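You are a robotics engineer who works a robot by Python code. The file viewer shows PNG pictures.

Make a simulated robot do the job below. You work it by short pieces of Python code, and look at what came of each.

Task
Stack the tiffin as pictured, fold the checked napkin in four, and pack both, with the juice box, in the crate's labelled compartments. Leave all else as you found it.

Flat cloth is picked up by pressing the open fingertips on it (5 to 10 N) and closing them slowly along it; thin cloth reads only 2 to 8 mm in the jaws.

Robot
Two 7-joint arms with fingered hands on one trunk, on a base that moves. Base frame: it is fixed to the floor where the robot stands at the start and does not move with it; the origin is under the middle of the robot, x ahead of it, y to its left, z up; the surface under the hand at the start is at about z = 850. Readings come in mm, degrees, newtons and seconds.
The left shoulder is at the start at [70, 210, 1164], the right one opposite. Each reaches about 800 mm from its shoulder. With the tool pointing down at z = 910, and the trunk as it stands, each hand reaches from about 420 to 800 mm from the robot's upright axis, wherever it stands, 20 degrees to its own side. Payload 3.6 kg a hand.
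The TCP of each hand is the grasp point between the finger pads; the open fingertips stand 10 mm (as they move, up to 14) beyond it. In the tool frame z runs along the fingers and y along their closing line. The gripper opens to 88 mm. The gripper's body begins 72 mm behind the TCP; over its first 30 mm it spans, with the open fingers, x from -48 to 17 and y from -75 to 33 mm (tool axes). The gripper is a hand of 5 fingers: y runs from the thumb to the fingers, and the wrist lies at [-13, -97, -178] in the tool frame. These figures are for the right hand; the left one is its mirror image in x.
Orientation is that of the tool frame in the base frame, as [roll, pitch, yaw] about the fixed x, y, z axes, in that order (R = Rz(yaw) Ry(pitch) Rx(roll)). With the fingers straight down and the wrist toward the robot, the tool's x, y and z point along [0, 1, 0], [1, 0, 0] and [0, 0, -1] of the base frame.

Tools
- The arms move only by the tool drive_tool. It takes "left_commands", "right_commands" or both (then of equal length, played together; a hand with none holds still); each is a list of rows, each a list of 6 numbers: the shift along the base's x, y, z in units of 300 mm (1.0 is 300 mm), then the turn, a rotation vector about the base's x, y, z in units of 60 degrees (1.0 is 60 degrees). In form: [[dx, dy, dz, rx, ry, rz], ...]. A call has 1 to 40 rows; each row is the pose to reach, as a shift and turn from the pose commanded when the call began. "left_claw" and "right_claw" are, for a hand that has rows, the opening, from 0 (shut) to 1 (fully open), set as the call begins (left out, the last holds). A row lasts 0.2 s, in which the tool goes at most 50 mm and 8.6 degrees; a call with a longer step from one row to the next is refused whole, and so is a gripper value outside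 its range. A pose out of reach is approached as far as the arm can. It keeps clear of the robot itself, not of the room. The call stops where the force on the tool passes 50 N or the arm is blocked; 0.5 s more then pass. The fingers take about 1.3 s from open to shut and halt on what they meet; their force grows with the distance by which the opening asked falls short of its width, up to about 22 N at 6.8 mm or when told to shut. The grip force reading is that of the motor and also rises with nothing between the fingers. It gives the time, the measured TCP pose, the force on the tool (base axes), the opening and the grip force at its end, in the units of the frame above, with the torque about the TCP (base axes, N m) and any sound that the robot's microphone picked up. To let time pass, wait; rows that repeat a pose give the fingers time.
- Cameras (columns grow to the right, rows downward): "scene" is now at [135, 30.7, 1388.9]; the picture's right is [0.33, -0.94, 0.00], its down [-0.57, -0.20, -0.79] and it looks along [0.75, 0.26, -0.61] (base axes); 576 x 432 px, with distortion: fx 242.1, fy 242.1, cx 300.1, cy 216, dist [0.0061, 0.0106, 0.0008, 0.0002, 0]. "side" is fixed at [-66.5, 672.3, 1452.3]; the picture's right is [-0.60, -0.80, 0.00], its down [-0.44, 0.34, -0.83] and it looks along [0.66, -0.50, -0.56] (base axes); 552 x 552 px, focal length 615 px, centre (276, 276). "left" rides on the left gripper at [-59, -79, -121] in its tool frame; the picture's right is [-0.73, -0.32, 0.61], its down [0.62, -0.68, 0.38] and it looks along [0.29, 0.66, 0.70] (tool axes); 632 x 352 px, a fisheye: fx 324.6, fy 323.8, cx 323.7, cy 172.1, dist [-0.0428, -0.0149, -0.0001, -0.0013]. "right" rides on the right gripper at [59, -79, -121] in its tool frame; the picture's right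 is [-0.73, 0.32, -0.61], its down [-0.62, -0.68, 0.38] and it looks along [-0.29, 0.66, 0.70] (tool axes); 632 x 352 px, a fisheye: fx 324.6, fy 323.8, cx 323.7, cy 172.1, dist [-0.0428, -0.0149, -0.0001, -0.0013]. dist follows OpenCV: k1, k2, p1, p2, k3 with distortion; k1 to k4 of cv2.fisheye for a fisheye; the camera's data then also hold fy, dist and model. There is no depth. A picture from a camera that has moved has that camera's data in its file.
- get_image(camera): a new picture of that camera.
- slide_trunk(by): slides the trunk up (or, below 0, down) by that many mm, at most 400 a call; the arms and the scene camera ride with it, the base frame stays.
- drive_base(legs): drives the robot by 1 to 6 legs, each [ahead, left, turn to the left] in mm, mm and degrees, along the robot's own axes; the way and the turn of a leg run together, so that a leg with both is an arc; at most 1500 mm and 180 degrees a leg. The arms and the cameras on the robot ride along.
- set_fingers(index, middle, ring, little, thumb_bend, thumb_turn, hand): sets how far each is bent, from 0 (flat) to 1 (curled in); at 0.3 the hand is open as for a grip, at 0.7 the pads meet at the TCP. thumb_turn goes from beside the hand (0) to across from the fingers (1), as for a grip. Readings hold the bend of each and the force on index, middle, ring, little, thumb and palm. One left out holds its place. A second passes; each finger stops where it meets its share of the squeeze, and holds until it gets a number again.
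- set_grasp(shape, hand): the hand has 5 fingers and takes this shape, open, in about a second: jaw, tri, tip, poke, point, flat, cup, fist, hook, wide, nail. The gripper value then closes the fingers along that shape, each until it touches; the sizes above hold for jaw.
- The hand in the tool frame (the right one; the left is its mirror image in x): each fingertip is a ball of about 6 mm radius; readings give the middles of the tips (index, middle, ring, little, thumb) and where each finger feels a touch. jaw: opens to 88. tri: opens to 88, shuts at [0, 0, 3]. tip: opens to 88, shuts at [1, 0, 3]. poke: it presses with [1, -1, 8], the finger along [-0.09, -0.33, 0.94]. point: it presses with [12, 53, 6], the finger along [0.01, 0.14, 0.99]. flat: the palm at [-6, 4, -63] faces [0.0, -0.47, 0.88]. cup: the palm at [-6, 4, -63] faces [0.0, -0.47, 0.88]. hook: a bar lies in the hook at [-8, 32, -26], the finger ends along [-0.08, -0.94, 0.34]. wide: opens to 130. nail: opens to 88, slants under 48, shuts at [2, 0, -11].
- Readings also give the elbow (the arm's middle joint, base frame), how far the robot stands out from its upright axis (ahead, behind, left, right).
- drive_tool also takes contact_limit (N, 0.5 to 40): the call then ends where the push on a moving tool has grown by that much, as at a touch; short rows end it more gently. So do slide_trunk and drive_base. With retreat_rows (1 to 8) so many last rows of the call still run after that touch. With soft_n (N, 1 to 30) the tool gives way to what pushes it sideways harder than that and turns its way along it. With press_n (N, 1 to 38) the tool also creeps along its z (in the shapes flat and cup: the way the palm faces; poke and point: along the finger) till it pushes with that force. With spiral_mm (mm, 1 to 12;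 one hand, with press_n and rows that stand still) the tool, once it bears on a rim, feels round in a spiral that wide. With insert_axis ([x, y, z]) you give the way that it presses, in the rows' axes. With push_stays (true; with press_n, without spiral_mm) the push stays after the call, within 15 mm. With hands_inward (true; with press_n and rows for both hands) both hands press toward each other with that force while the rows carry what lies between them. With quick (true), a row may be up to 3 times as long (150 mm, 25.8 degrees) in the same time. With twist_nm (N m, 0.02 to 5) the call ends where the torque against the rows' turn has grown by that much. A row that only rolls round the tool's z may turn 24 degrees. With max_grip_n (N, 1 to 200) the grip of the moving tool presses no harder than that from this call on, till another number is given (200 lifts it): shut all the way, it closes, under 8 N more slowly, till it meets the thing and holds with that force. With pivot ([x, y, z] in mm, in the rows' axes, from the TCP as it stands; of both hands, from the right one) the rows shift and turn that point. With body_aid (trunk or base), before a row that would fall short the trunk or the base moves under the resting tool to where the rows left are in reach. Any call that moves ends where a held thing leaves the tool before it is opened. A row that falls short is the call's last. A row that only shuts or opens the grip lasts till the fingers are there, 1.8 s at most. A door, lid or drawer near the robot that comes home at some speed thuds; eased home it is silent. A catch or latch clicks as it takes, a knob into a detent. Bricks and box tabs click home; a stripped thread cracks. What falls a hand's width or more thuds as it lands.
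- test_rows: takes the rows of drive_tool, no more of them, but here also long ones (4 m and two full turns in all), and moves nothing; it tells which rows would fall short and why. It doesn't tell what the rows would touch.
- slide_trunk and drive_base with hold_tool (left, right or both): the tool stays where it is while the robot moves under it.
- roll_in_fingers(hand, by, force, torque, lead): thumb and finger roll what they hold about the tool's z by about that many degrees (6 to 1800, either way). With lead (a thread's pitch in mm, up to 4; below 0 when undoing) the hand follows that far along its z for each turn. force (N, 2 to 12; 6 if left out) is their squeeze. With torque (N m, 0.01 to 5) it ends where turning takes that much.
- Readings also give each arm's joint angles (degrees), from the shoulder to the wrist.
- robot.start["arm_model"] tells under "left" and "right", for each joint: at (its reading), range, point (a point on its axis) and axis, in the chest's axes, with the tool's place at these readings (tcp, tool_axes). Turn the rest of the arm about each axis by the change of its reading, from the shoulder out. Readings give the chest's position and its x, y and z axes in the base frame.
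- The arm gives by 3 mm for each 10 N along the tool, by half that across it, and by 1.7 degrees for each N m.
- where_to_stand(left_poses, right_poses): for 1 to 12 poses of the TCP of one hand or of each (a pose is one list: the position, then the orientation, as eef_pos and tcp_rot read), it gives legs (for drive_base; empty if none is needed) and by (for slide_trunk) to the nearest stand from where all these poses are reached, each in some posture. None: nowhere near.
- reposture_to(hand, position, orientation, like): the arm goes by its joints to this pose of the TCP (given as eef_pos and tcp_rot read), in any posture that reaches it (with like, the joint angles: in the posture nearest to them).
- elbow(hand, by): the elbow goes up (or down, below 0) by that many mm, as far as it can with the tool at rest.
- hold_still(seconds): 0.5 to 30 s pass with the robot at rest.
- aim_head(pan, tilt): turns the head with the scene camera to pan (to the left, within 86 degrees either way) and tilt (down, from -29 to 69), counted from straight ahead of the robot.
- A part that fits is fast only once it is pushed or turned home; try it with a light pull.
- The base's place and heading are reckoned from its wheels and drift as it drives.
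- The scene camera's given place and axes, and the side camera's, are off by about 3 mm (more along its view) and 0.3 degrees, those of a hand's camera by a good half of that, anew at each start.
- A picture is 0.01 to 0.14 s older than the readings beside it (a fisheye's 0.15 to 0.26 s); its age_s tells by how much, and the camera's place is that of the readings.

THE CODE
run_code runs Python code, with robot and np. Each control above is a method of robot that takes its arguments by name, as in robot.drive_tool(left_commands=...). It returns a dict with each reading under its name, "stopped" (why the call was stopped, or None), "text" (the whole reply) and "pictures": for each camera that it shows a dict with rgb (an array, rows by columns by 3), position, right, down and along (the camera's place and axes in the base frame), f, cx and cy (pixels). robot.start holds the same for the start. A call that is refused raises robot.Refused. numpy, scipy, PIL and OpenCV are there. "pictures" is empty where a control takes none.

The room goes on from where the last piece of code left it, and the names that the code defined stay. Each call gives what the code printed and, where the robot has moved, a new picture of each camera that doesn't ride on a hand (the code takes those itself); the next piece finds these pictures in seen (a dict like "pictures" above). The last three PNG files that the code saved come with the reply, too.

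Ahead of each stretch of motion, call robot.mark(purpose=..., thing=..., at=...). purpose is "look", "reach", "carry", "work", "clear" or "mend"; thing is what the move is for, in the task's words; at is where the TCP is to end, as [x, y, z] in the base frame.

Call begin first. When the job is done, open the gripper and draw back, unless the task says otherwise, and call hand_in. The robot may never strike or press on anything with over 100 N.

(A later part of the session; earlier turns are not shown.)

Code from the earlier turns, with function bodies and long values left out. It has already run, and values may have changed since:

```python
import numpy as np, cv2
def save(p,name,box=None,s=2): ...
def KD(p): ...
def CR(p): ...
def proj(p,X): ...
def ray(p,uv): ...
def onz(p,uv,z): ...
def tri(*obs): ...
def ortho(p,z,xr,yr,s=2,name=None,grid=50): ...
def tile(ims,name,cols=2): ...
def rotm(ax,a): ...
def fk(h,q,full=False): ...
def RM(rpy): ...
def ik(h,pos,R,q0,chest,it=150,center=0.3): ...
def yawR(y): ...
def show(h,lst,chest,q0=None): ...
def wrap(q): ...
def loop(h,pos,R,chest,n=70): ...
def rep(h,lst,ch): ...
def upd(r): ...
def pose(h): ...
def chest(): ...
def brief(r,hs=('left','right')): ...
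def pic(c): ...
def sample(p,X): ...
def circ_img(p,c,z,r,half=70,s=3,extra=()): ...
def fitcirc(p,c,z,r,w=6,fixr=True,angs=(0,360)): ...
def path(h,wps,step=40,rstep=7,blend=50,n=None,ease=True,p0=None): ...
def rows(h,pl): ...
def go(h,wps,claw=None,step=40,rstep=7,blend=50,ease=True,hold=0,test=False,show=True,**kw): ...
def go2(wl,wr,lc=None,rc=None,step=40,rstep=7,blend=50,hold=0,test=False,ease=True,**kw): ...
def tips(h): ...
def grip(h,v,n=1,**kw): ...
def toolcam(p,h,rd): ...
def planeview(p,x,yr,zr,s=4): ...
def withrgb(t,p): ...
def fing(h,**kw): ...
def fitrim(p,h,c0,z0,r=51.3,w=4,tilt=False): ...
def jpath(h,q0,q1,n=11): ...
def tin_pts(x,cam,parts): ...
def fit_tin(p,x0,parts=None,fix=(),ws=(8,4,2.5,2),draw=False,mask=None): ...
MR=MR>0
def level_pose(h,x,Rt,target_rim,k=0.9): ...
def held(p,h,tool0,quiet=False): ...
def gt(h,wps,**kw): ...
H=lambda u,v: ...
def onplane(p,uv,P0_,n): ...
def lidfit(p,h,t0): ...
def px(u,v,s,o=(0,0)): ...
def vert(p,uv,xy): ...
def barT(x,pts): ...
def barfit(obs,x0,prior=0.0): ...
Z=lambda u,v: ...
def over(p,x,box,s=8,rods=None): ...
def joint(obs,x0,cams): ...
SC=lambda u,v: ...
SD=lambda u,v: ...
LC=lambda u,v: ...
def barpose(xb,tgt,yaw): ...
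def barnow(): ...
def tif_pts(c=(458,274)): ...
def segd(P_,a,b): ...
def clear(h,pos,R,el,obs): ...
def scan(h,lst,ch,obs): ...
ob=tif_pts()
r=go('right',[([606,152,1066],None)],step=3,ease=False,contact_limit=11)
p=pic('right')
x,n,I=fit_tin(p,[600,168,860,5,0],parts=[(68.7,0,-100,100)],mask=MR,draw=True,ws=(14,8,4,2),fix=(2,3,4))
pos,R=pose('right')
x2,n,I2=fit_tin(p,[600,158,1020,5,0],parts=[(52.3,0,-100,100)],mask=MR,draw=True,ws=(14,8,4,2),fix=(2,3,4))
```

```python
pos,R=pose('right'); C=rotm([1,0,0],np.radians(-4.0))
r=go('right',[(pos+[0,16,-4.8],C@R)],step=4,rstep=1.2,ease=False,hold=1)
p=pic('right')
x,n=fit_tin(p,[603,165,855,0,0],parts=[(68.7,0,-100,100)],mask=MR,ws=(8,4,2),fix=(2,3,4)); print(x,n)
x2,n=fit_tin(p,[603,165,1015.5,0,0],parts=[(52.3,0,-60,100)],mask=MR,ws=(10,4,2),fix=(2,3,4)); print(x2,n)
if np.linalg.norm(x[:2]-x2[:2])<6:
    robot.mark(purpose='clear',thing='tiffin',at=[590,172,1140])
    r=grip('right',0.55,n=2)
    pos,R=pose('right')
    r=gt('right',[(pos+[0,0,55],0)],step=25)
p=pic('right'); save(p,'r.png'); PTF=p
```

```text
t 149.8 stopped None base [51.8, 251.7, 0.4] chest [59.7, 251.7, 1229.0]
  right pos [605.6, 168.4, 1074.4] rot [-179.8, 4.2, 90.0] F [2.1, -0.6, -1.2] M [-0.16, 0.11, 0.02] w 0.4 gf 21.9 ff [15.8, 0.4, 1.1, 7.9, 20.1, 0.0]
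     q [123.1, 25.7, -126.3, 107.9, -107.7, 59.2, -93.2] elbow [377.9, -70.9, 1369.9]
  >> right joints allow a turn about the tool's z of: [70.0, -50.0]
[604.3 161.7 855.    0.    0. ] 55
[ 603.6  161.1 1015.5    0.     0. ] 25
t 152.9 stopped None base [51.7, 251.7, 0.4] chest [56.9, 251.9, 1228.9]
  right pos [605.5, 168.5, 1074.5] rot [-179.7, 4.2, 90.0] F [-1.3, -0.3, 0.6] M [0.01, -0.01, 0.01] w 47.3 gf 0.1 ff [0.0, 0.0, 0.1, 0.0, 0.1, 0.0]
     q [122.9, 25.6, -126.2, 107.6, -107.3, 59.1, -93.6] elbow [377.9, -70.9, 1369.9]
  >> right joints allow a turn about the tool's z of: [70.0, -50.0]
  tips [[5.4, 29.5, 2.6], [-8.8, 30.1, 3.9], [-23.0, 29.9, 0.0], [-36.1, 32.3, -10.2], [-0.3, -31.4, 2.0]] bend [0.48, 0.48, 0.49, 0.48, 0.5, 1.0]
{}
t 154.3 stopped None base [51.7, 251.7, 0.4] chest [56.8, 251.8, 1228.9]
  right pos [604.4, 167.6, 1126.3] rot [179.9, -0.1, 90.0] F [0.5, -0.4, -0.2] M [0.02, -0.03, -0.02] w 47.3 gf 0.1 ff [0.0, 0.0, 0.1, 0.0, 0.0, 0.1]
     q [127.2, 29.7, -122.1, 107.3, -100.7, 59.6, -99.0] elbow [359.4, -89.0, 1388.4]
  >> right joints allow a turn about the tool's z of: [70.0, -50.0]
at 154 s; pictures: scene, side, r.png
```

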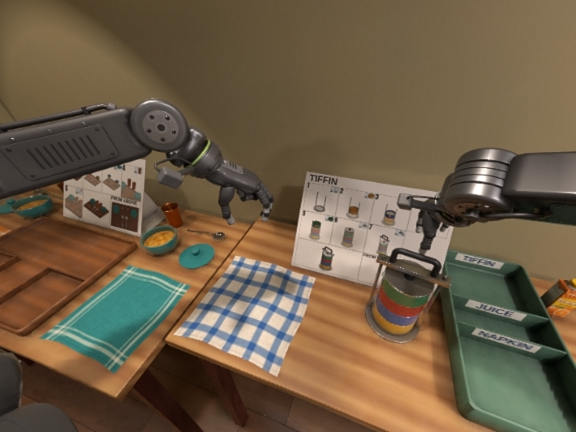

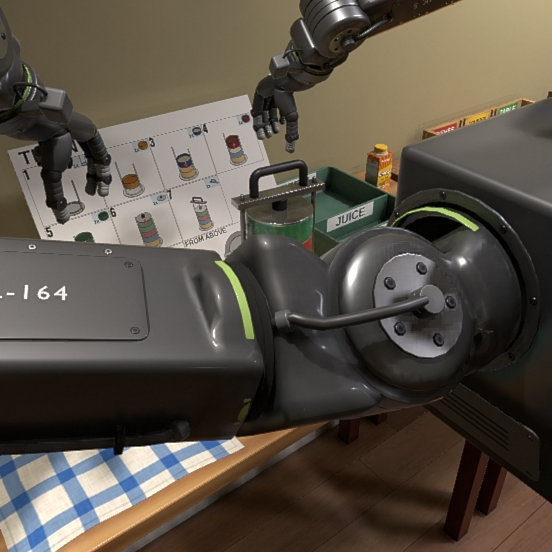

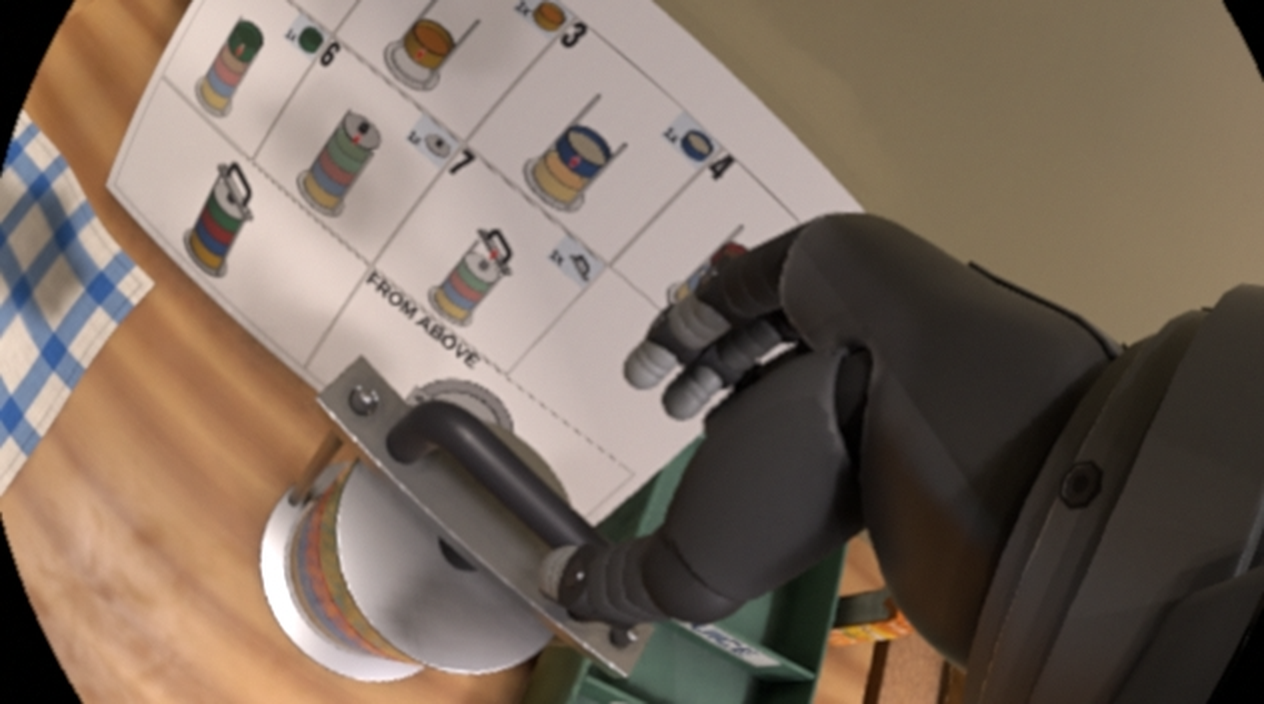

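```python
def pitchR(p,y=0): return rotm([0,0,1],np.radians(y))@rotm([0,1,0],np.radians(-p))@yawR(0)
ob=tif_pts((604,161))
for ch in [(25,512,1230),(25,512,1300)]:
    print(ch); scan('right',[('pinch',[515,426,860],0),('up',[600,426,1020],0),('lay',[490,426,870],pitchR(30)),('fold2',[555,531,860],90),('f2up',[520,480,1020],90)],ch,ob); scan('left',[('pinch',[515,636,860],0),('up',[600,636,1020],0),('lay',[490,636,870],pitchR(30))],ch,ob)
```

```text
(25, 512, 1230)
   right pinch [(4, [306, 145, 1071], 165), (6, [320, 143, 1094], 162), (8, [333, 145, 1117], 160), (11, [346, 149, 1140], 159), (14, [357, 156, 1164], 161), (17, [367, 167, 1188], 165), (19, [377, 182, 1212], 165), (12, [384, 200, 1235], 165), (5, [389, 222, 1257], 165)]
   right up [(4, [363, 156, 1201], 141), (8, [365, 157, 1226], 141), (13, [366, 160, 1252], 141), (18, [366, 167, 1277], 141), (23, [366, 177, 1303], 141), (20, [364, 191, 1327], 141), (13, [361, 208, 1351], 141), (6, [357, 229, 1372], 141)]
   right lay [(25, [54, 295, 924], 189), (20, [42, 325, 927], 189), (14, [34, 354, 932], 189), (19, [131, 190, 945], 189), (12, [177, 156, 971], 189), (5, [222, 138, 1002], 189)]
   right fold2 [(5, [321, 277, 1024], 133), (18, [348, 243, 1067], 118), (31, [371, 232, 1118], 110), (35, [388, 242, 1166], 112), (18, [397, 263, 1204], 120), (4, [400, 290, 1230], 129)]
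   right f2up [(4, [349, 168, 1121], 139), (9, [352, 159, 1143], 140), (14, [355, 152, 1166], 142), (19, [358, 148, 1189], 145), (24, [360, 147, 1211], 149), (28, [361, 149, 1234], 152), (33, [362, 152, 1255], 156)]
   left pinch [(3, [251, 889, 1028], 363), (7, [279, 904, 1069], 363), (11, [305, 908, 1111], 363), (15, [329, 902, 1154], 363), (21, [351, 884, 1198], 363), (9, [371, 852, 1243], 363)]
   left up [(3, [343, 893, 1178], 340), (7, [345, 895, 1202], 340), (11, [347, 894, 1226], 340), (15, [348, 891, 1251], 340), (19, [349, 885, 1275], 340), (24, [349, 876, 1299], 340), (19, [349, 863, 1323], 340), (12, [348, 847, 1347], 340), (5, [346, 827, 1369], 340)]
   left lay [(23, [39, 725, 927], 406), (23, [61, 783, 931], 406), (23, [95, 837, 945], 406), (17, [157, 894, 984], 406), (8, [218, 918, 1030], 406)]
(25, 512, 1300)
   right pinch [(11, [154, 293, 998], 165), (9, [184, 240, 1012], 165), (9, [237, 184, 1054], 165), (12, [289, 160, 1108], 165), (17, [336, 165, 1169], 165), (17, [375, 198, 1232], 165)]
   right up [(5, [352, 163, 1205], 141), (9, [358, 161, 1229], 141), (12, [364, 162, 1254], 141), (16, [369, 166, 1279], 141), (21, [373, 173, 1303], 141), (25, [377, 184, 1328], 141), (19, [379, 198, 1352], 141), (11, [379, 216, 1375], 141), (4, [379, 237, 1396], 141)]
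   right lay [(27, [53, 289, 995], 189), (36, [85, 237, 998], 189), (12, [31, 361, 1004], 189), (23, [149, 179, 1022], 189), (11, [217, 152, 1060], 189)]
   right fold2 [(3, [293, 339, 1069], 146), (13, [314, 296, 1086], 137), (24, [339, 270, 1117], 128), (35, [362, 262, 1156], 123), (33, [380, 271, 1192], 125), (16, [390, 290, 1220], 130)]
   right f2up [(6, [330, 178, 1147], 150), (12, [337, 167, 1168], 149), (17, [344, 160, 1190], 150), (22, [350, 155, 1212], 152), (27, [355, 153, 1234], 154), (31, [360, 154, 1255], 157), (36, [364, 157, 1276], 160), (36, [368, 162, 1296], 162)]
   left pinch [(13, [135, 708, 996], 363), (11, [167, 797, 1012], 363), (12, [215, 859, 1054], 363), (15, [264, 888, 1107], 363), (19, [310, 890, 1164], 363), (22, [352, 866, 1222], 363)]
   left up [(5, [328, 883, 1186], 340), (12, [341, 890, 1233], 340), (19, [352, 885, 1279], 340), (26, [361, 869, 1327], 340), (11, [367, 840, 1373], 340)]
   left lay [(28, [40, 741, 998], 406), (19, [30, 696, 1000], 406), (11, [26, 659, 1006], 406), (31, [117, 856, 1025], 406), (19, [181, 893, 1061], 406), (10, [242, 902, 1101], 406)]
at 154 s; pictures: none, as the robot has not moved
```

```python
robot.mark(purpose='reach',thing='checked napkin',at=[515,531,860])
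upd(robot.set_grasp(shape='jaw',hand='left'))
r=brief(robot.drive_base(legs=[[-25,260,0]]))
P2={c:pic(c) for c in ['scene','side','left','right']}
tile([ortho(P2[c],851,(340,700),(350,720),2,grid=20) for c in ['scene','side','left','right']],'a.png',2)
```

```text
t 157.6 stopped None base [26.2, 509.7, 0.8] chest [28.4, 512.1, 1229.2]
  left pos [468.9, 758.3, 1169.7] rot [179.6, 0.2, 36.1] F [-0.6, -0.7, 0.1] M [-0.05, -0.03, 0.0] w 87.9 gf 0.1 ff [0.0, 0.1, 0.0, 0.0, 0.1, 0.0]
     q [133.4, 72.3, -117.2, 115.3, 116.8, -61.6, -15.5] elbow [180.6, 1007.0, 1300.1]
  right pos [576.9, 433.3, 1127.6] rot [179.9, -0.1, 90.6] F [0.1, 0.3, -0.7] M [0.0, -0.01, -0.02] w 47.3 gf 0.0 ff [0.1, 0.1, 0.0, 0.0, 0.0, 0.0]
     q [127.2, 29.7, -122.1, 107.3, -100.7, 59.6, -99.0] elbow [333.0, 176.1, 1386.1]
at 158 s; pictures: scene, side, a.png
```

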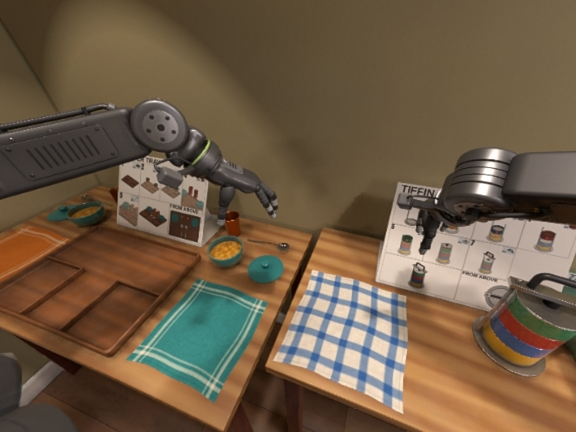

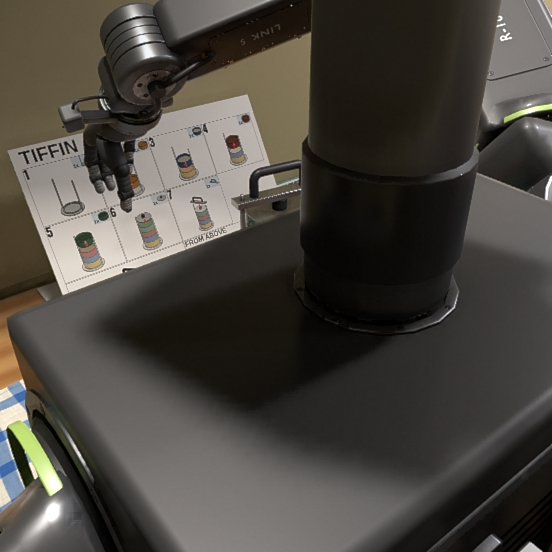

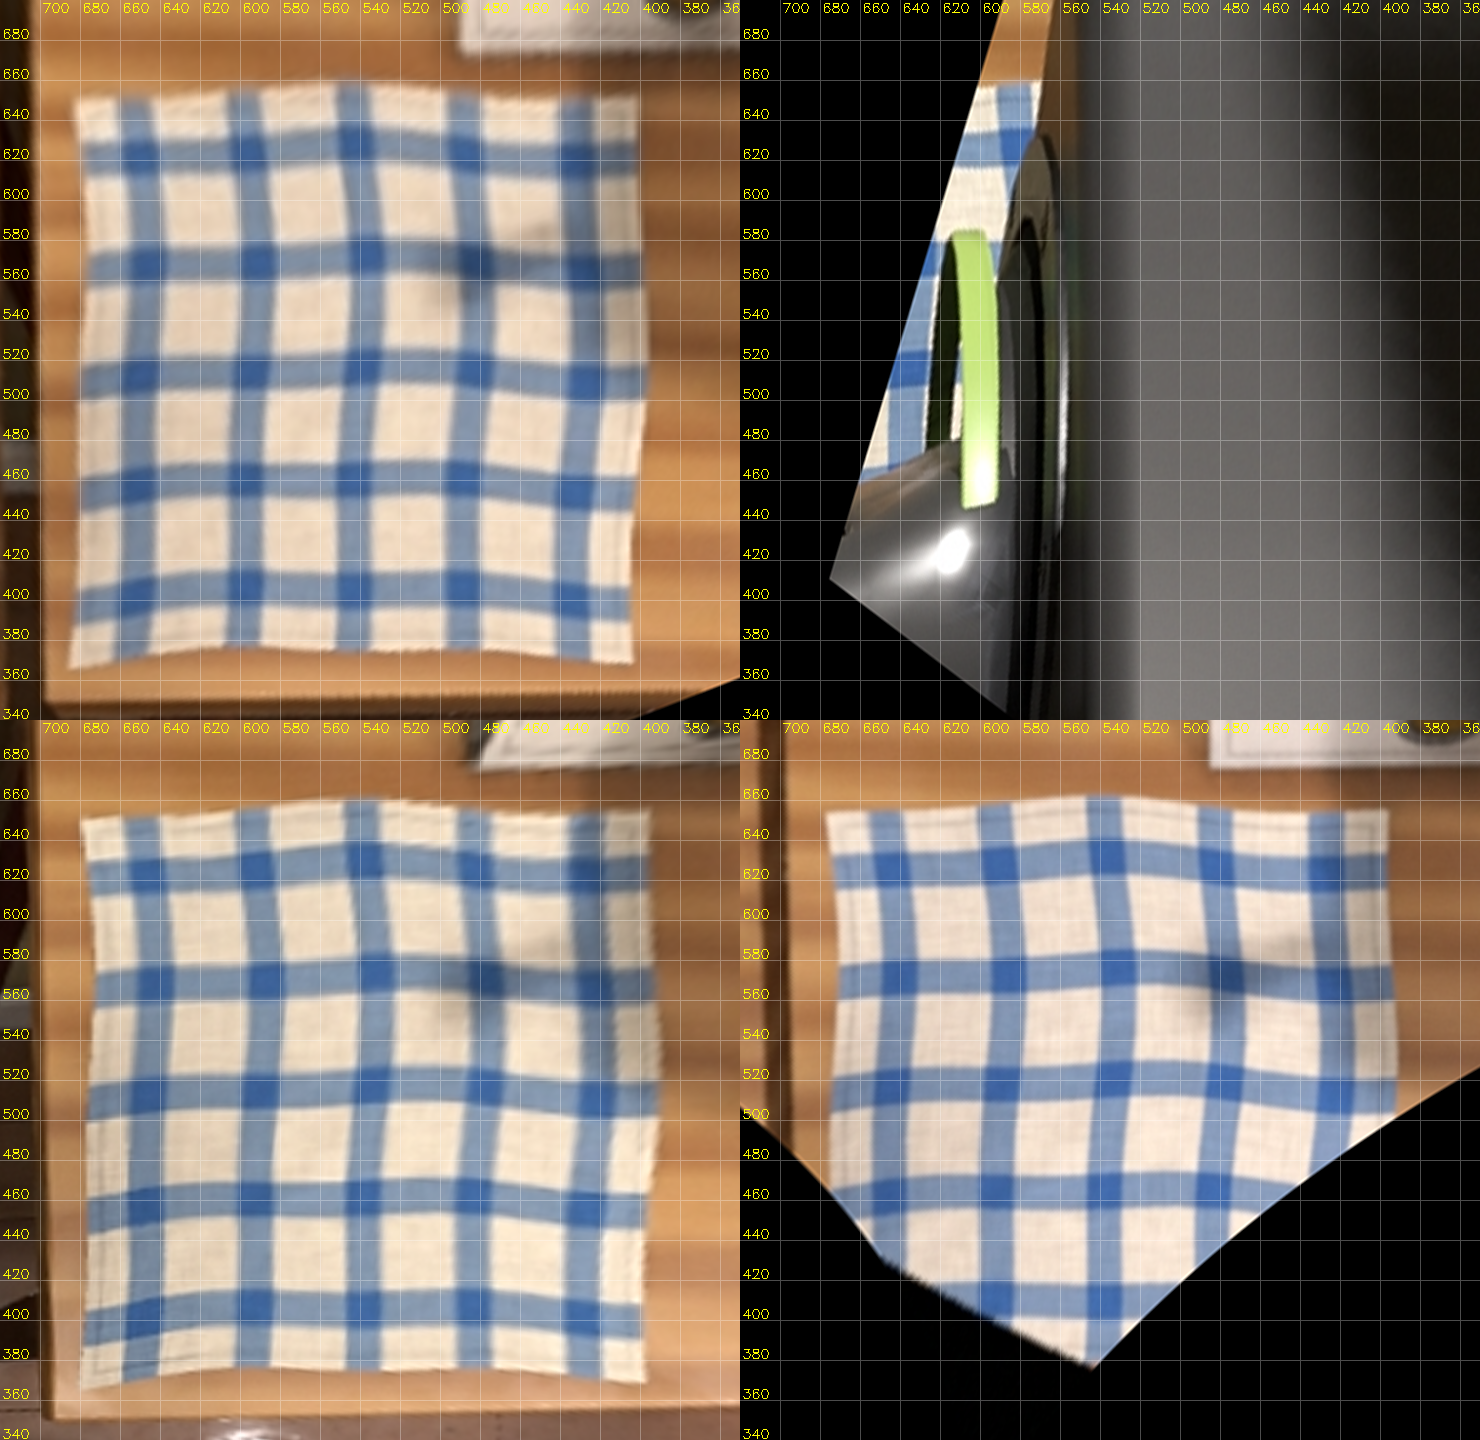

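```python
WL=[([511,645,990],0),([511,638,885],0)]
WR=[([520,432,990],0),([513,432,885],0)]
t=go2(WL,WR,test=True)
if t.startswith('every'):
    r=go2(WL,WR,lc=0.57,rc=0.57)
    print(r['left_fingertips'],r['right_fingertips'])
    pl=pic('left'); pr=pic('right')
    tile([ortho(q,851,(340,700),(350,720),2,grid=20) for q in (pl,pr)],'a.png',2); save(pl,'l.png')
```

```text
every row is in reach
left fingertips at the last pose, as now bent (base frame): [[560.0, 631.0, 884.0], [561.0, 645.0, 883.0], [562.0, 659.0, 886.0], [559.0, 672.0, 902.0], [461.0, 636.0, 885.0]]
right fingertips at the last pose, as now bent (base frame): [[543.0, 436.0, 881.0], [543.0, 422.0, 881.0], [543.0, 408.0, 884.0], [545.0, 395.0, 894.0], [482.0, 431.0, 882.0]]
t 161.4 stopped None base [26.2, 509.7, 0.8] chest [28.9, 509.8, 1229.6]
  left pos [512.7, 635.3, 885.0] rot [-179.7, -0.3, 90.0] F [-0.5, 0.3, 0.2] M [-0.01, -0.01, -0.03] w 48.9 gf 0.1 ff [0.0, 0.1, 0.0, 0.1, 0.1, 0.0]
     q [91.6, 36.1, -124.7, 115.4, 32.7, -61.3, 103.6] elbow [350.4, 886.4, 1220.4]
  right pos [511.9, 430.7, 885.6] rot [179.9, 0.0, 90.1] F [0.5, -0.1, -0.1] M [0.02, 0.0, 0.0] w 49.9 gf 0.1 ff [0.0, 0.0, 0.0, 0.0, 0.1, 0.1]
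     q [94.5, 28.4, -128.3, 114.7, -145.6, 63.2, -67.5] elbow [383.6, 182.5, 1232.0]
  >> left joints allow a turn about the tool's z of: [50.0, -110.0] | right joints allow a turn about the tool's z of: [120.0, -60.0]
[[-4.7, 31.1, 2.8], [8.3, 31.2, 2.7], [23.3, 30.8, 0.4], [36.8, 31.9, -9.9], [-0.1, -31.9, 1.6]] [[5.1, 31.6, 3.0], [-9.4, 30.3, 2.7], [-22.6, 31.0, 0.1], [-36.3, 33.0, -10.0], [-0.3, -31.4, 2.0]]
at 161 s; pictures: scene, side, a.png, l.png
```

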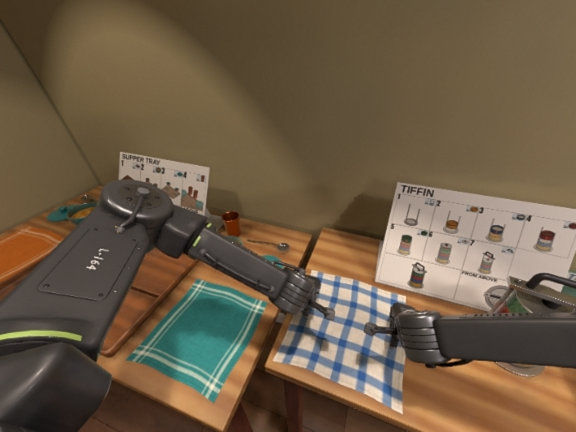

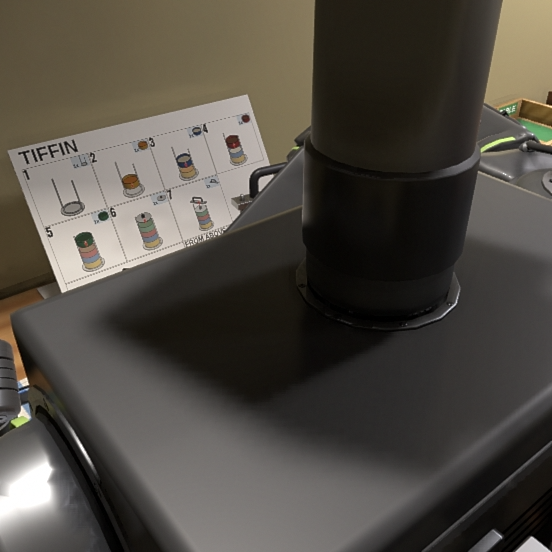

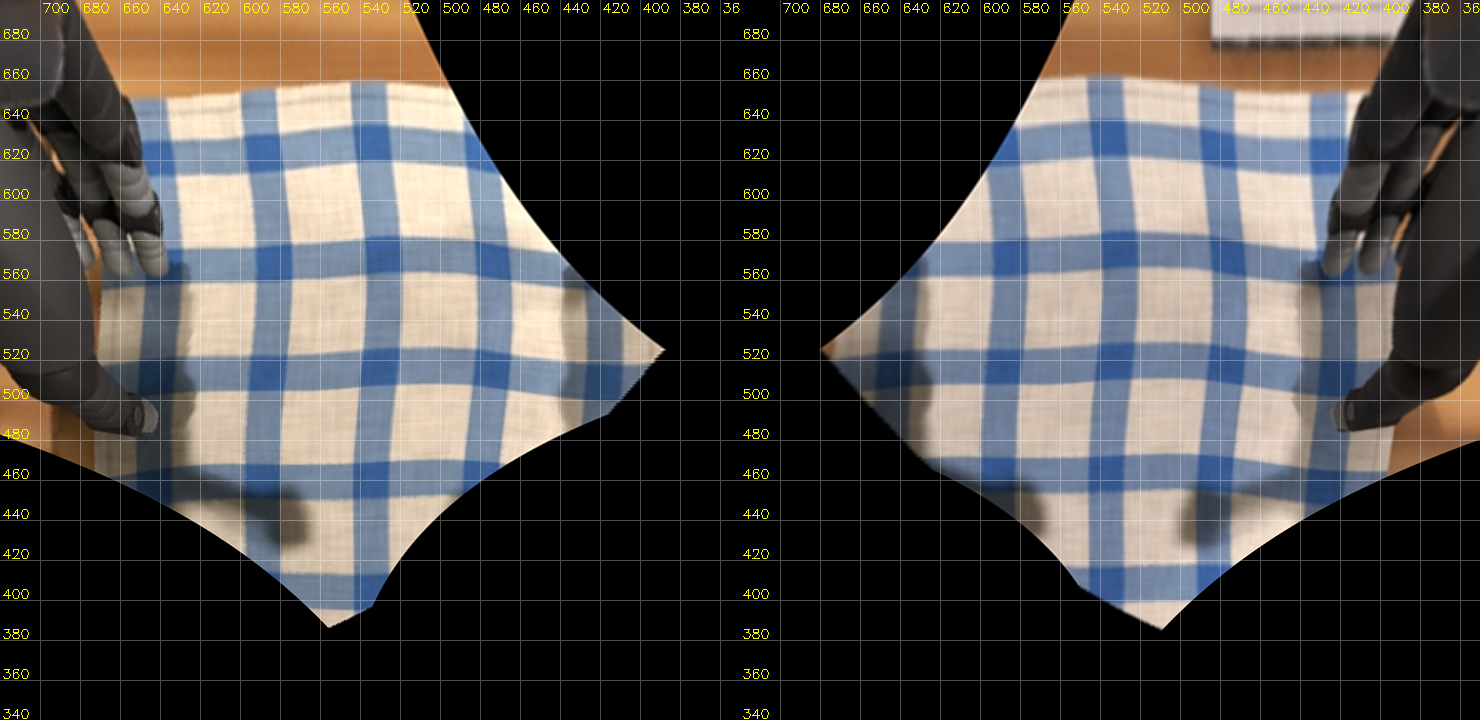

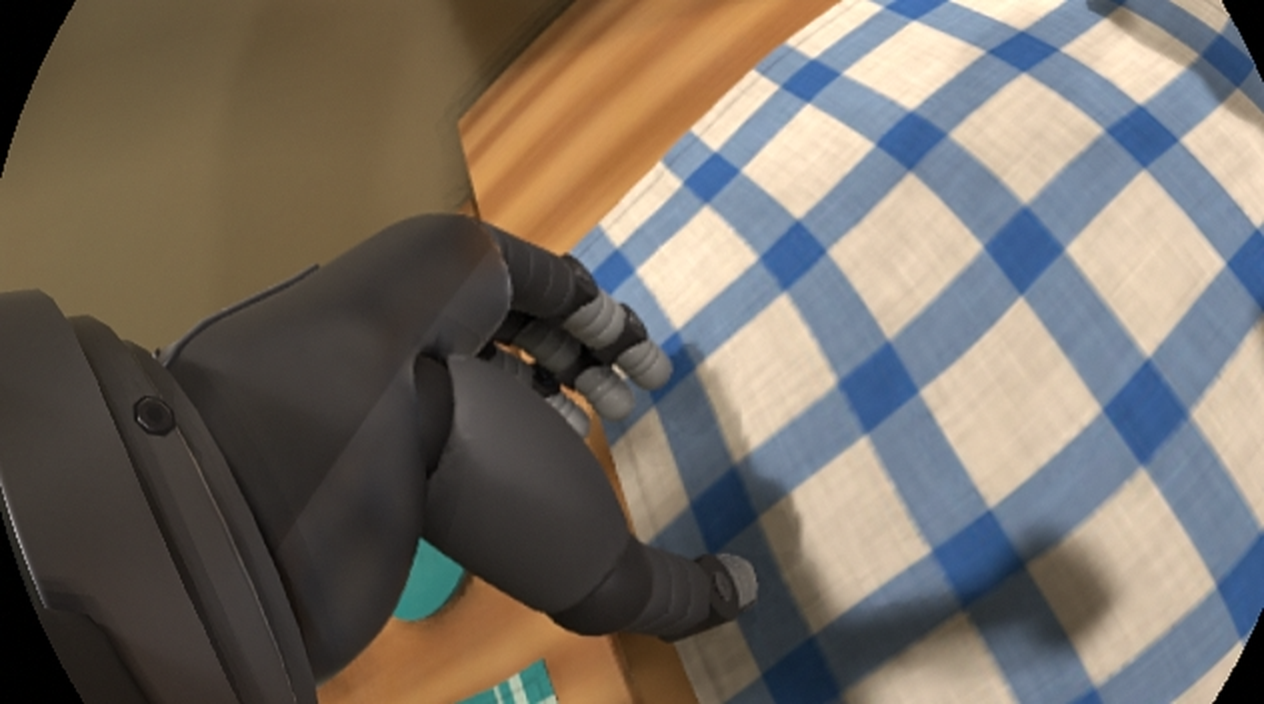

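```python
go2([([511.5,636,864],pitchR(0.8))],[([513,431,864],pitchR(0.8))],step=10)
Z6=[[0]*6]
r=brief(robot.drive_tool(left_commands=Z6*6,right_commands=Z6*6,press_n=7))
print(r['left_fingertips'],r['right_fingertips'])
pl=pic('left'); pr=pic('right'); save(pl,'l.png'); save(pr,'r.png')
```

```text
t 162.9 stopped None base [26.2, 509.7, 0.8] chest [29.3, 510.2, 1233.0]
  left pos [510.1, 636.2, 863.5] rot [179.1, 0.4, 90.0] F [0.0, 0.2, -0.1] M [0.03, -0.04, -0.04] w 48.9 gf 0.1 ff [0.0, 0.0, 0.1, 0.1, 0.1, 0.1]
     q [87.5, 35.7, -125.5, 113.6, 26.6, -60.6, 106.9] elbow [351.7, 884.3, 1204.9]
  right pos [514.6, 432.0, 862.4] rot [179.6, -0.3, 90.2] F [-0.8, -0.2, 0.3] M [0.0, -0.02, 0.01] w 49.9 gf 0.0 ff [0.0, 0.1, 0.0, 0.0, 0.1, 0.0]
     q [90.6, 27.2, -129.0, 111.4, -149.4, 62.3, -65.9] elbow [383.9, 188.5, 1217.1]
  >> left joints allow a turn about the tool's z of: [50.0, -110.0] | right joints allow a turn about the tool's z of: [120.0, -60.0]
t 164.6 stopped None base [26.3, 509.7, 0.8] chest [27.3, 510.3, 1233.3]
  left pos [510.4, 634.5, 861.3] rot [179.4, 0.4, 89.9] F [1.5, -0.1, 9.1] M [-0.03, 0.28, 0.01] w 51.4 gf 0.1 ff [0.0, 0.1, 0.0, 0.0, 1.9, 0.0]
     q [87.0, 35.5, -125.4, 112.7, 26.7, -60.0, 106.6] elbow [350.3, 884.6, 1202.0]
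  right pos [514.8, 430.9, 860.3] rot [179.6, -0.3, 90.2] F [1.2, -0.4, 8.3] M [0.0, 0.17, 0.01] w 51.1 gf 0.0 ff [0.1, 0.0, 0.1, 0.1, 0.4, 0.1]
     q [90.1, 27.0, -129.0, 110.6, -149.5, 61.8, -66.1] elbow [383.9, 188.6, 1215.4]
  >> left joints allow a turn about the tool's z of: [60.0, -110.0] | right joints allow a turn about the tool's z of: [120.0, -60.0]
[[-4.7, 31.1, 2.8], [8.3, 31.2, 2.7], [23.3, 30.8, 0.4], [36.8, 31.9, -9.9], [0.4, -30.8, 3.2]] [[5.1, 31.6, 3.0], [-9.3, 30.6, 2.6], [-22.6, 31.0, 0.1], [-36.3, 33.0, -10.0], [-0.1, -31.8, 2.8]]
at 165 s; pictures: scene, side, l.png, r.png
```

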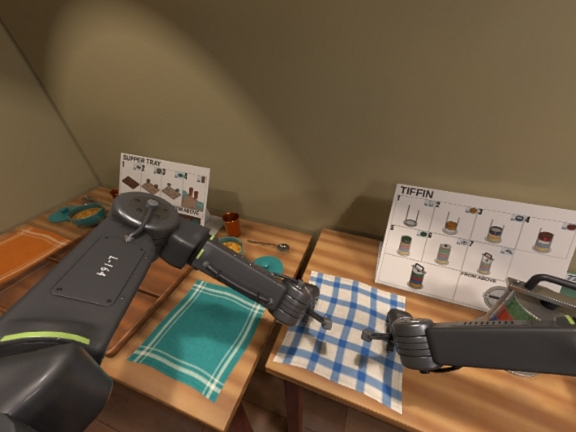

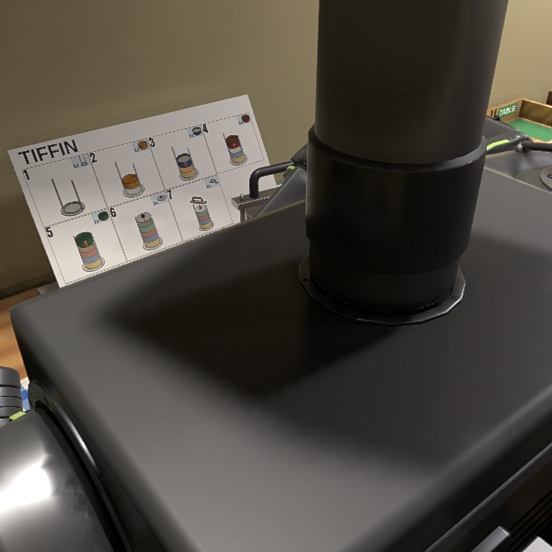

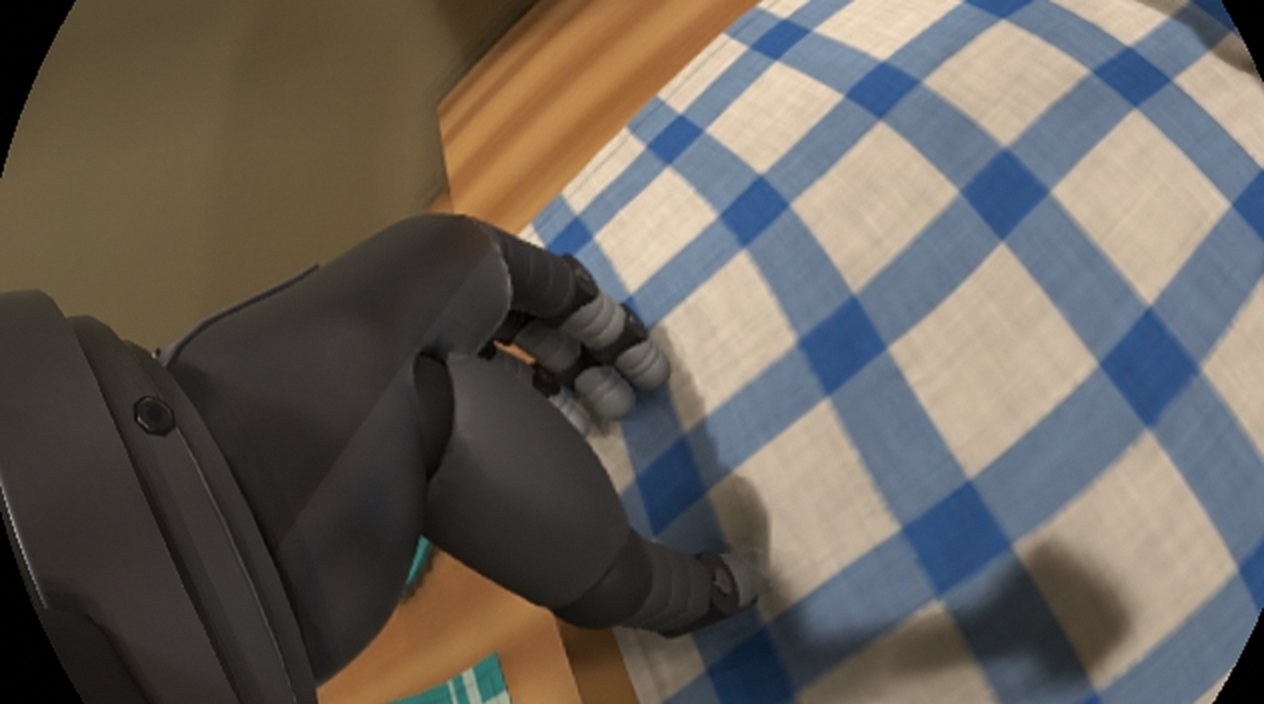

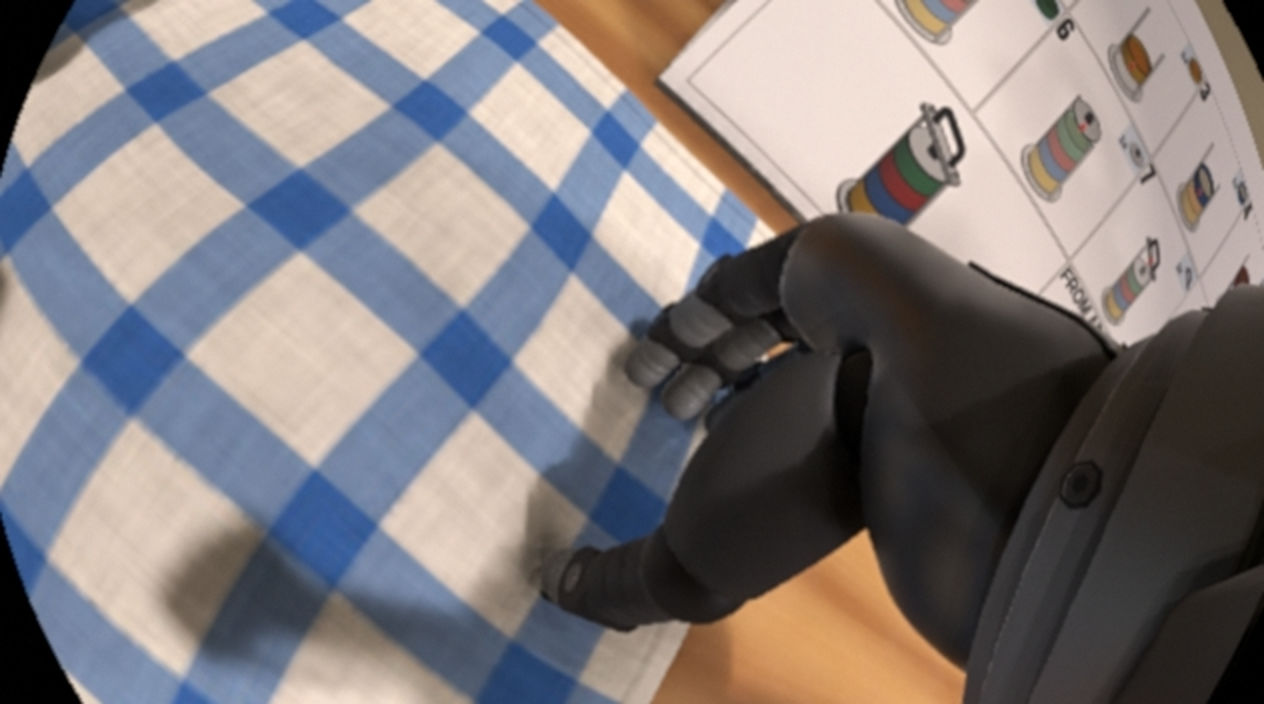

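```python
def rr(a,n=3,hold=3): return [[0,0,0,0,a/60*min(1,(i+1)/n),0] for i in range(n+hold)]
r=brief(robot.drive_tool(left_commands=rr(2.2,2,2),right_commands=rr(1.3,2,2),press_n=7))
print(r['left_fingertips'],r['right_fingertips'])
```

```text
t 166.0 stopped None base [26.2, 509.7, 0.8] chest [27.4, 510.2, 1233.3]
  left pos [510.7, 635.9, 860.4] rot [-179.5, 0.2, 89.8] F [0.2, -0.7, 7.5] M [0.04, -0.24, 0.04] w 44.2 gf 0.1 ff [0.1, 0.0, 0.1, 0.0, 0.1, 0.1]
     q [87.4, 35.2, -125.3, 111.9, 28.9, -59.3, 105.1] elbow [350.0, 884.4, 1206.0]
  right pos [515.0, 430.7, 860.1] rot [-179.9, 0.1, 89.9] F [0.2, 0.7, 6.2] M [-0.06, -0.19, -0.03] w 49.5 gf 0.1 ff [0.0, 0.0, 0.0, 0.1, 0.0, 0.0]
     q [90.3, 26.7, -128.9, 110.3, -148.3, 61.8, -66.7] elbow [384.7, 187.3, 1215.9]
  >> left joints allow a turn about the tool's z of: [50.0, -120.0] | right joints allow a turn about the tool's z of: [120.0, -60.0]
[[-5.3, 28.1, 2.9], [9.3, 29.3, 3.1], [23.0, 29.6, -0.7], [35.7, 29.2, -9.1], [-1.2, -26.8, 1.9]] [[5.1, 31.6, 3.0], [-9.3, 30.6, 2.6], [-22.6, 31.0, 0.1], [-36.3, 33.0, -10.0], [0.4, -31.2, 1.8]]
at 166 s; pictures: scene, side
```

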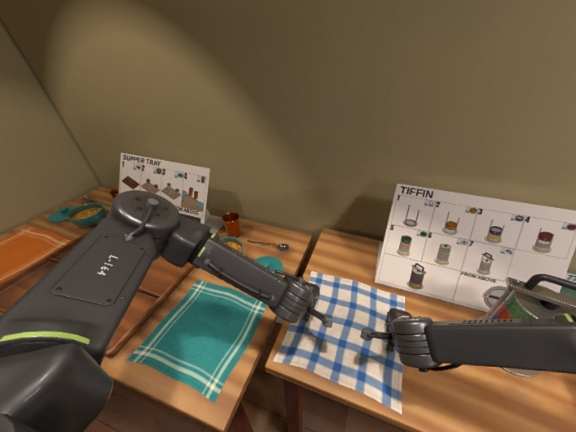

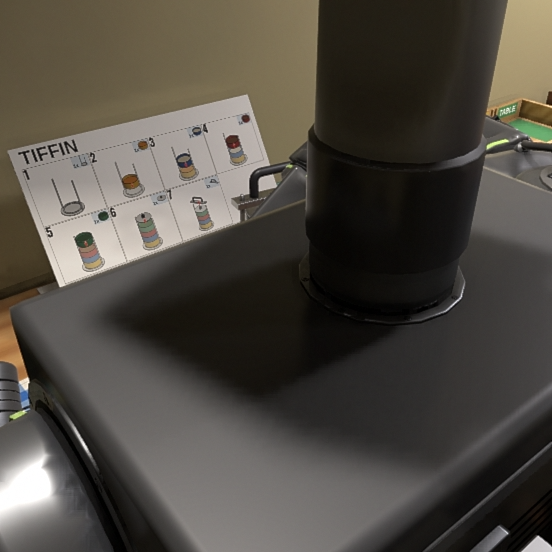

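```python
r=brief(robot.drive_tool(left_commands=rr(-1.1,1,7),right_commands=rr(-0.7,1,7),press_n=8,left_claw=0.0,right_claw=0.0,max_grip_n=7.5))
print(r['left_fingertips'],r['right_fingertips'])
pl=pic('left'); pr=pic('right'); save(pl,'l.png'); save(pr,'r.png'); save(pic('scene'),'s.png',(250,250,450,432),5)
```

```text
t 168.2 stopped None base [26.3, 509.7, 0.8] chest [27.2, 510.5, 1233.2]
  left pos [510.8, 635.5, 860.5] rot [-179.9, 0.2, 90.0] F [2.2, -0.5, 8.8] M [0.0, -0.07, 0.0] w 0.2 gf 0.1 ff [0.0, 0.1, 0.1, 0.1, 0.1, 0.0]
     q [87.1, 35.2, -125.1, 112.0, 28.2, -59.7, 105.4] elbow [350.5, 881.6, 1205.6]
  right pos [514.9, 431.3, 860.4] rot [180.0, 0.1, 89.9] F [-0.3, 1.0, 8.4] M [0.06, 0.01, -0.02] w 3.5 gf 0.0 ff [0.0, 0.0, 0.1, 0.0, 0.5, 0.1]
     q [90.3, 26.7, -128.9, 110.3, -148.4, 61.9, -66.5] elbow [384.7, 187.3, 1215.9]
  >> left joints allow a turn about the tool's z of: [50.0, -110.0] | right joints allow a turn about the tool's z of: [120.0, -60.0]
[[-5.4, 5.3, 3.6], [9.9, 4.2, 3.5], [22.6, -0.5, 1.0], [36.0, 0.6, -10.0], [0.5, -10.1, 3.7]] [[6.0, 4.4, 3.8], [-8.8, 5.3, 2.7], [-22.5, 1.2, 0.1], [-35.5, 4.0, -9.9], [-0.5, -11.8, 4.0]]
at 171 s; pictures: scene, side, l.png, r.png, s.png
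```

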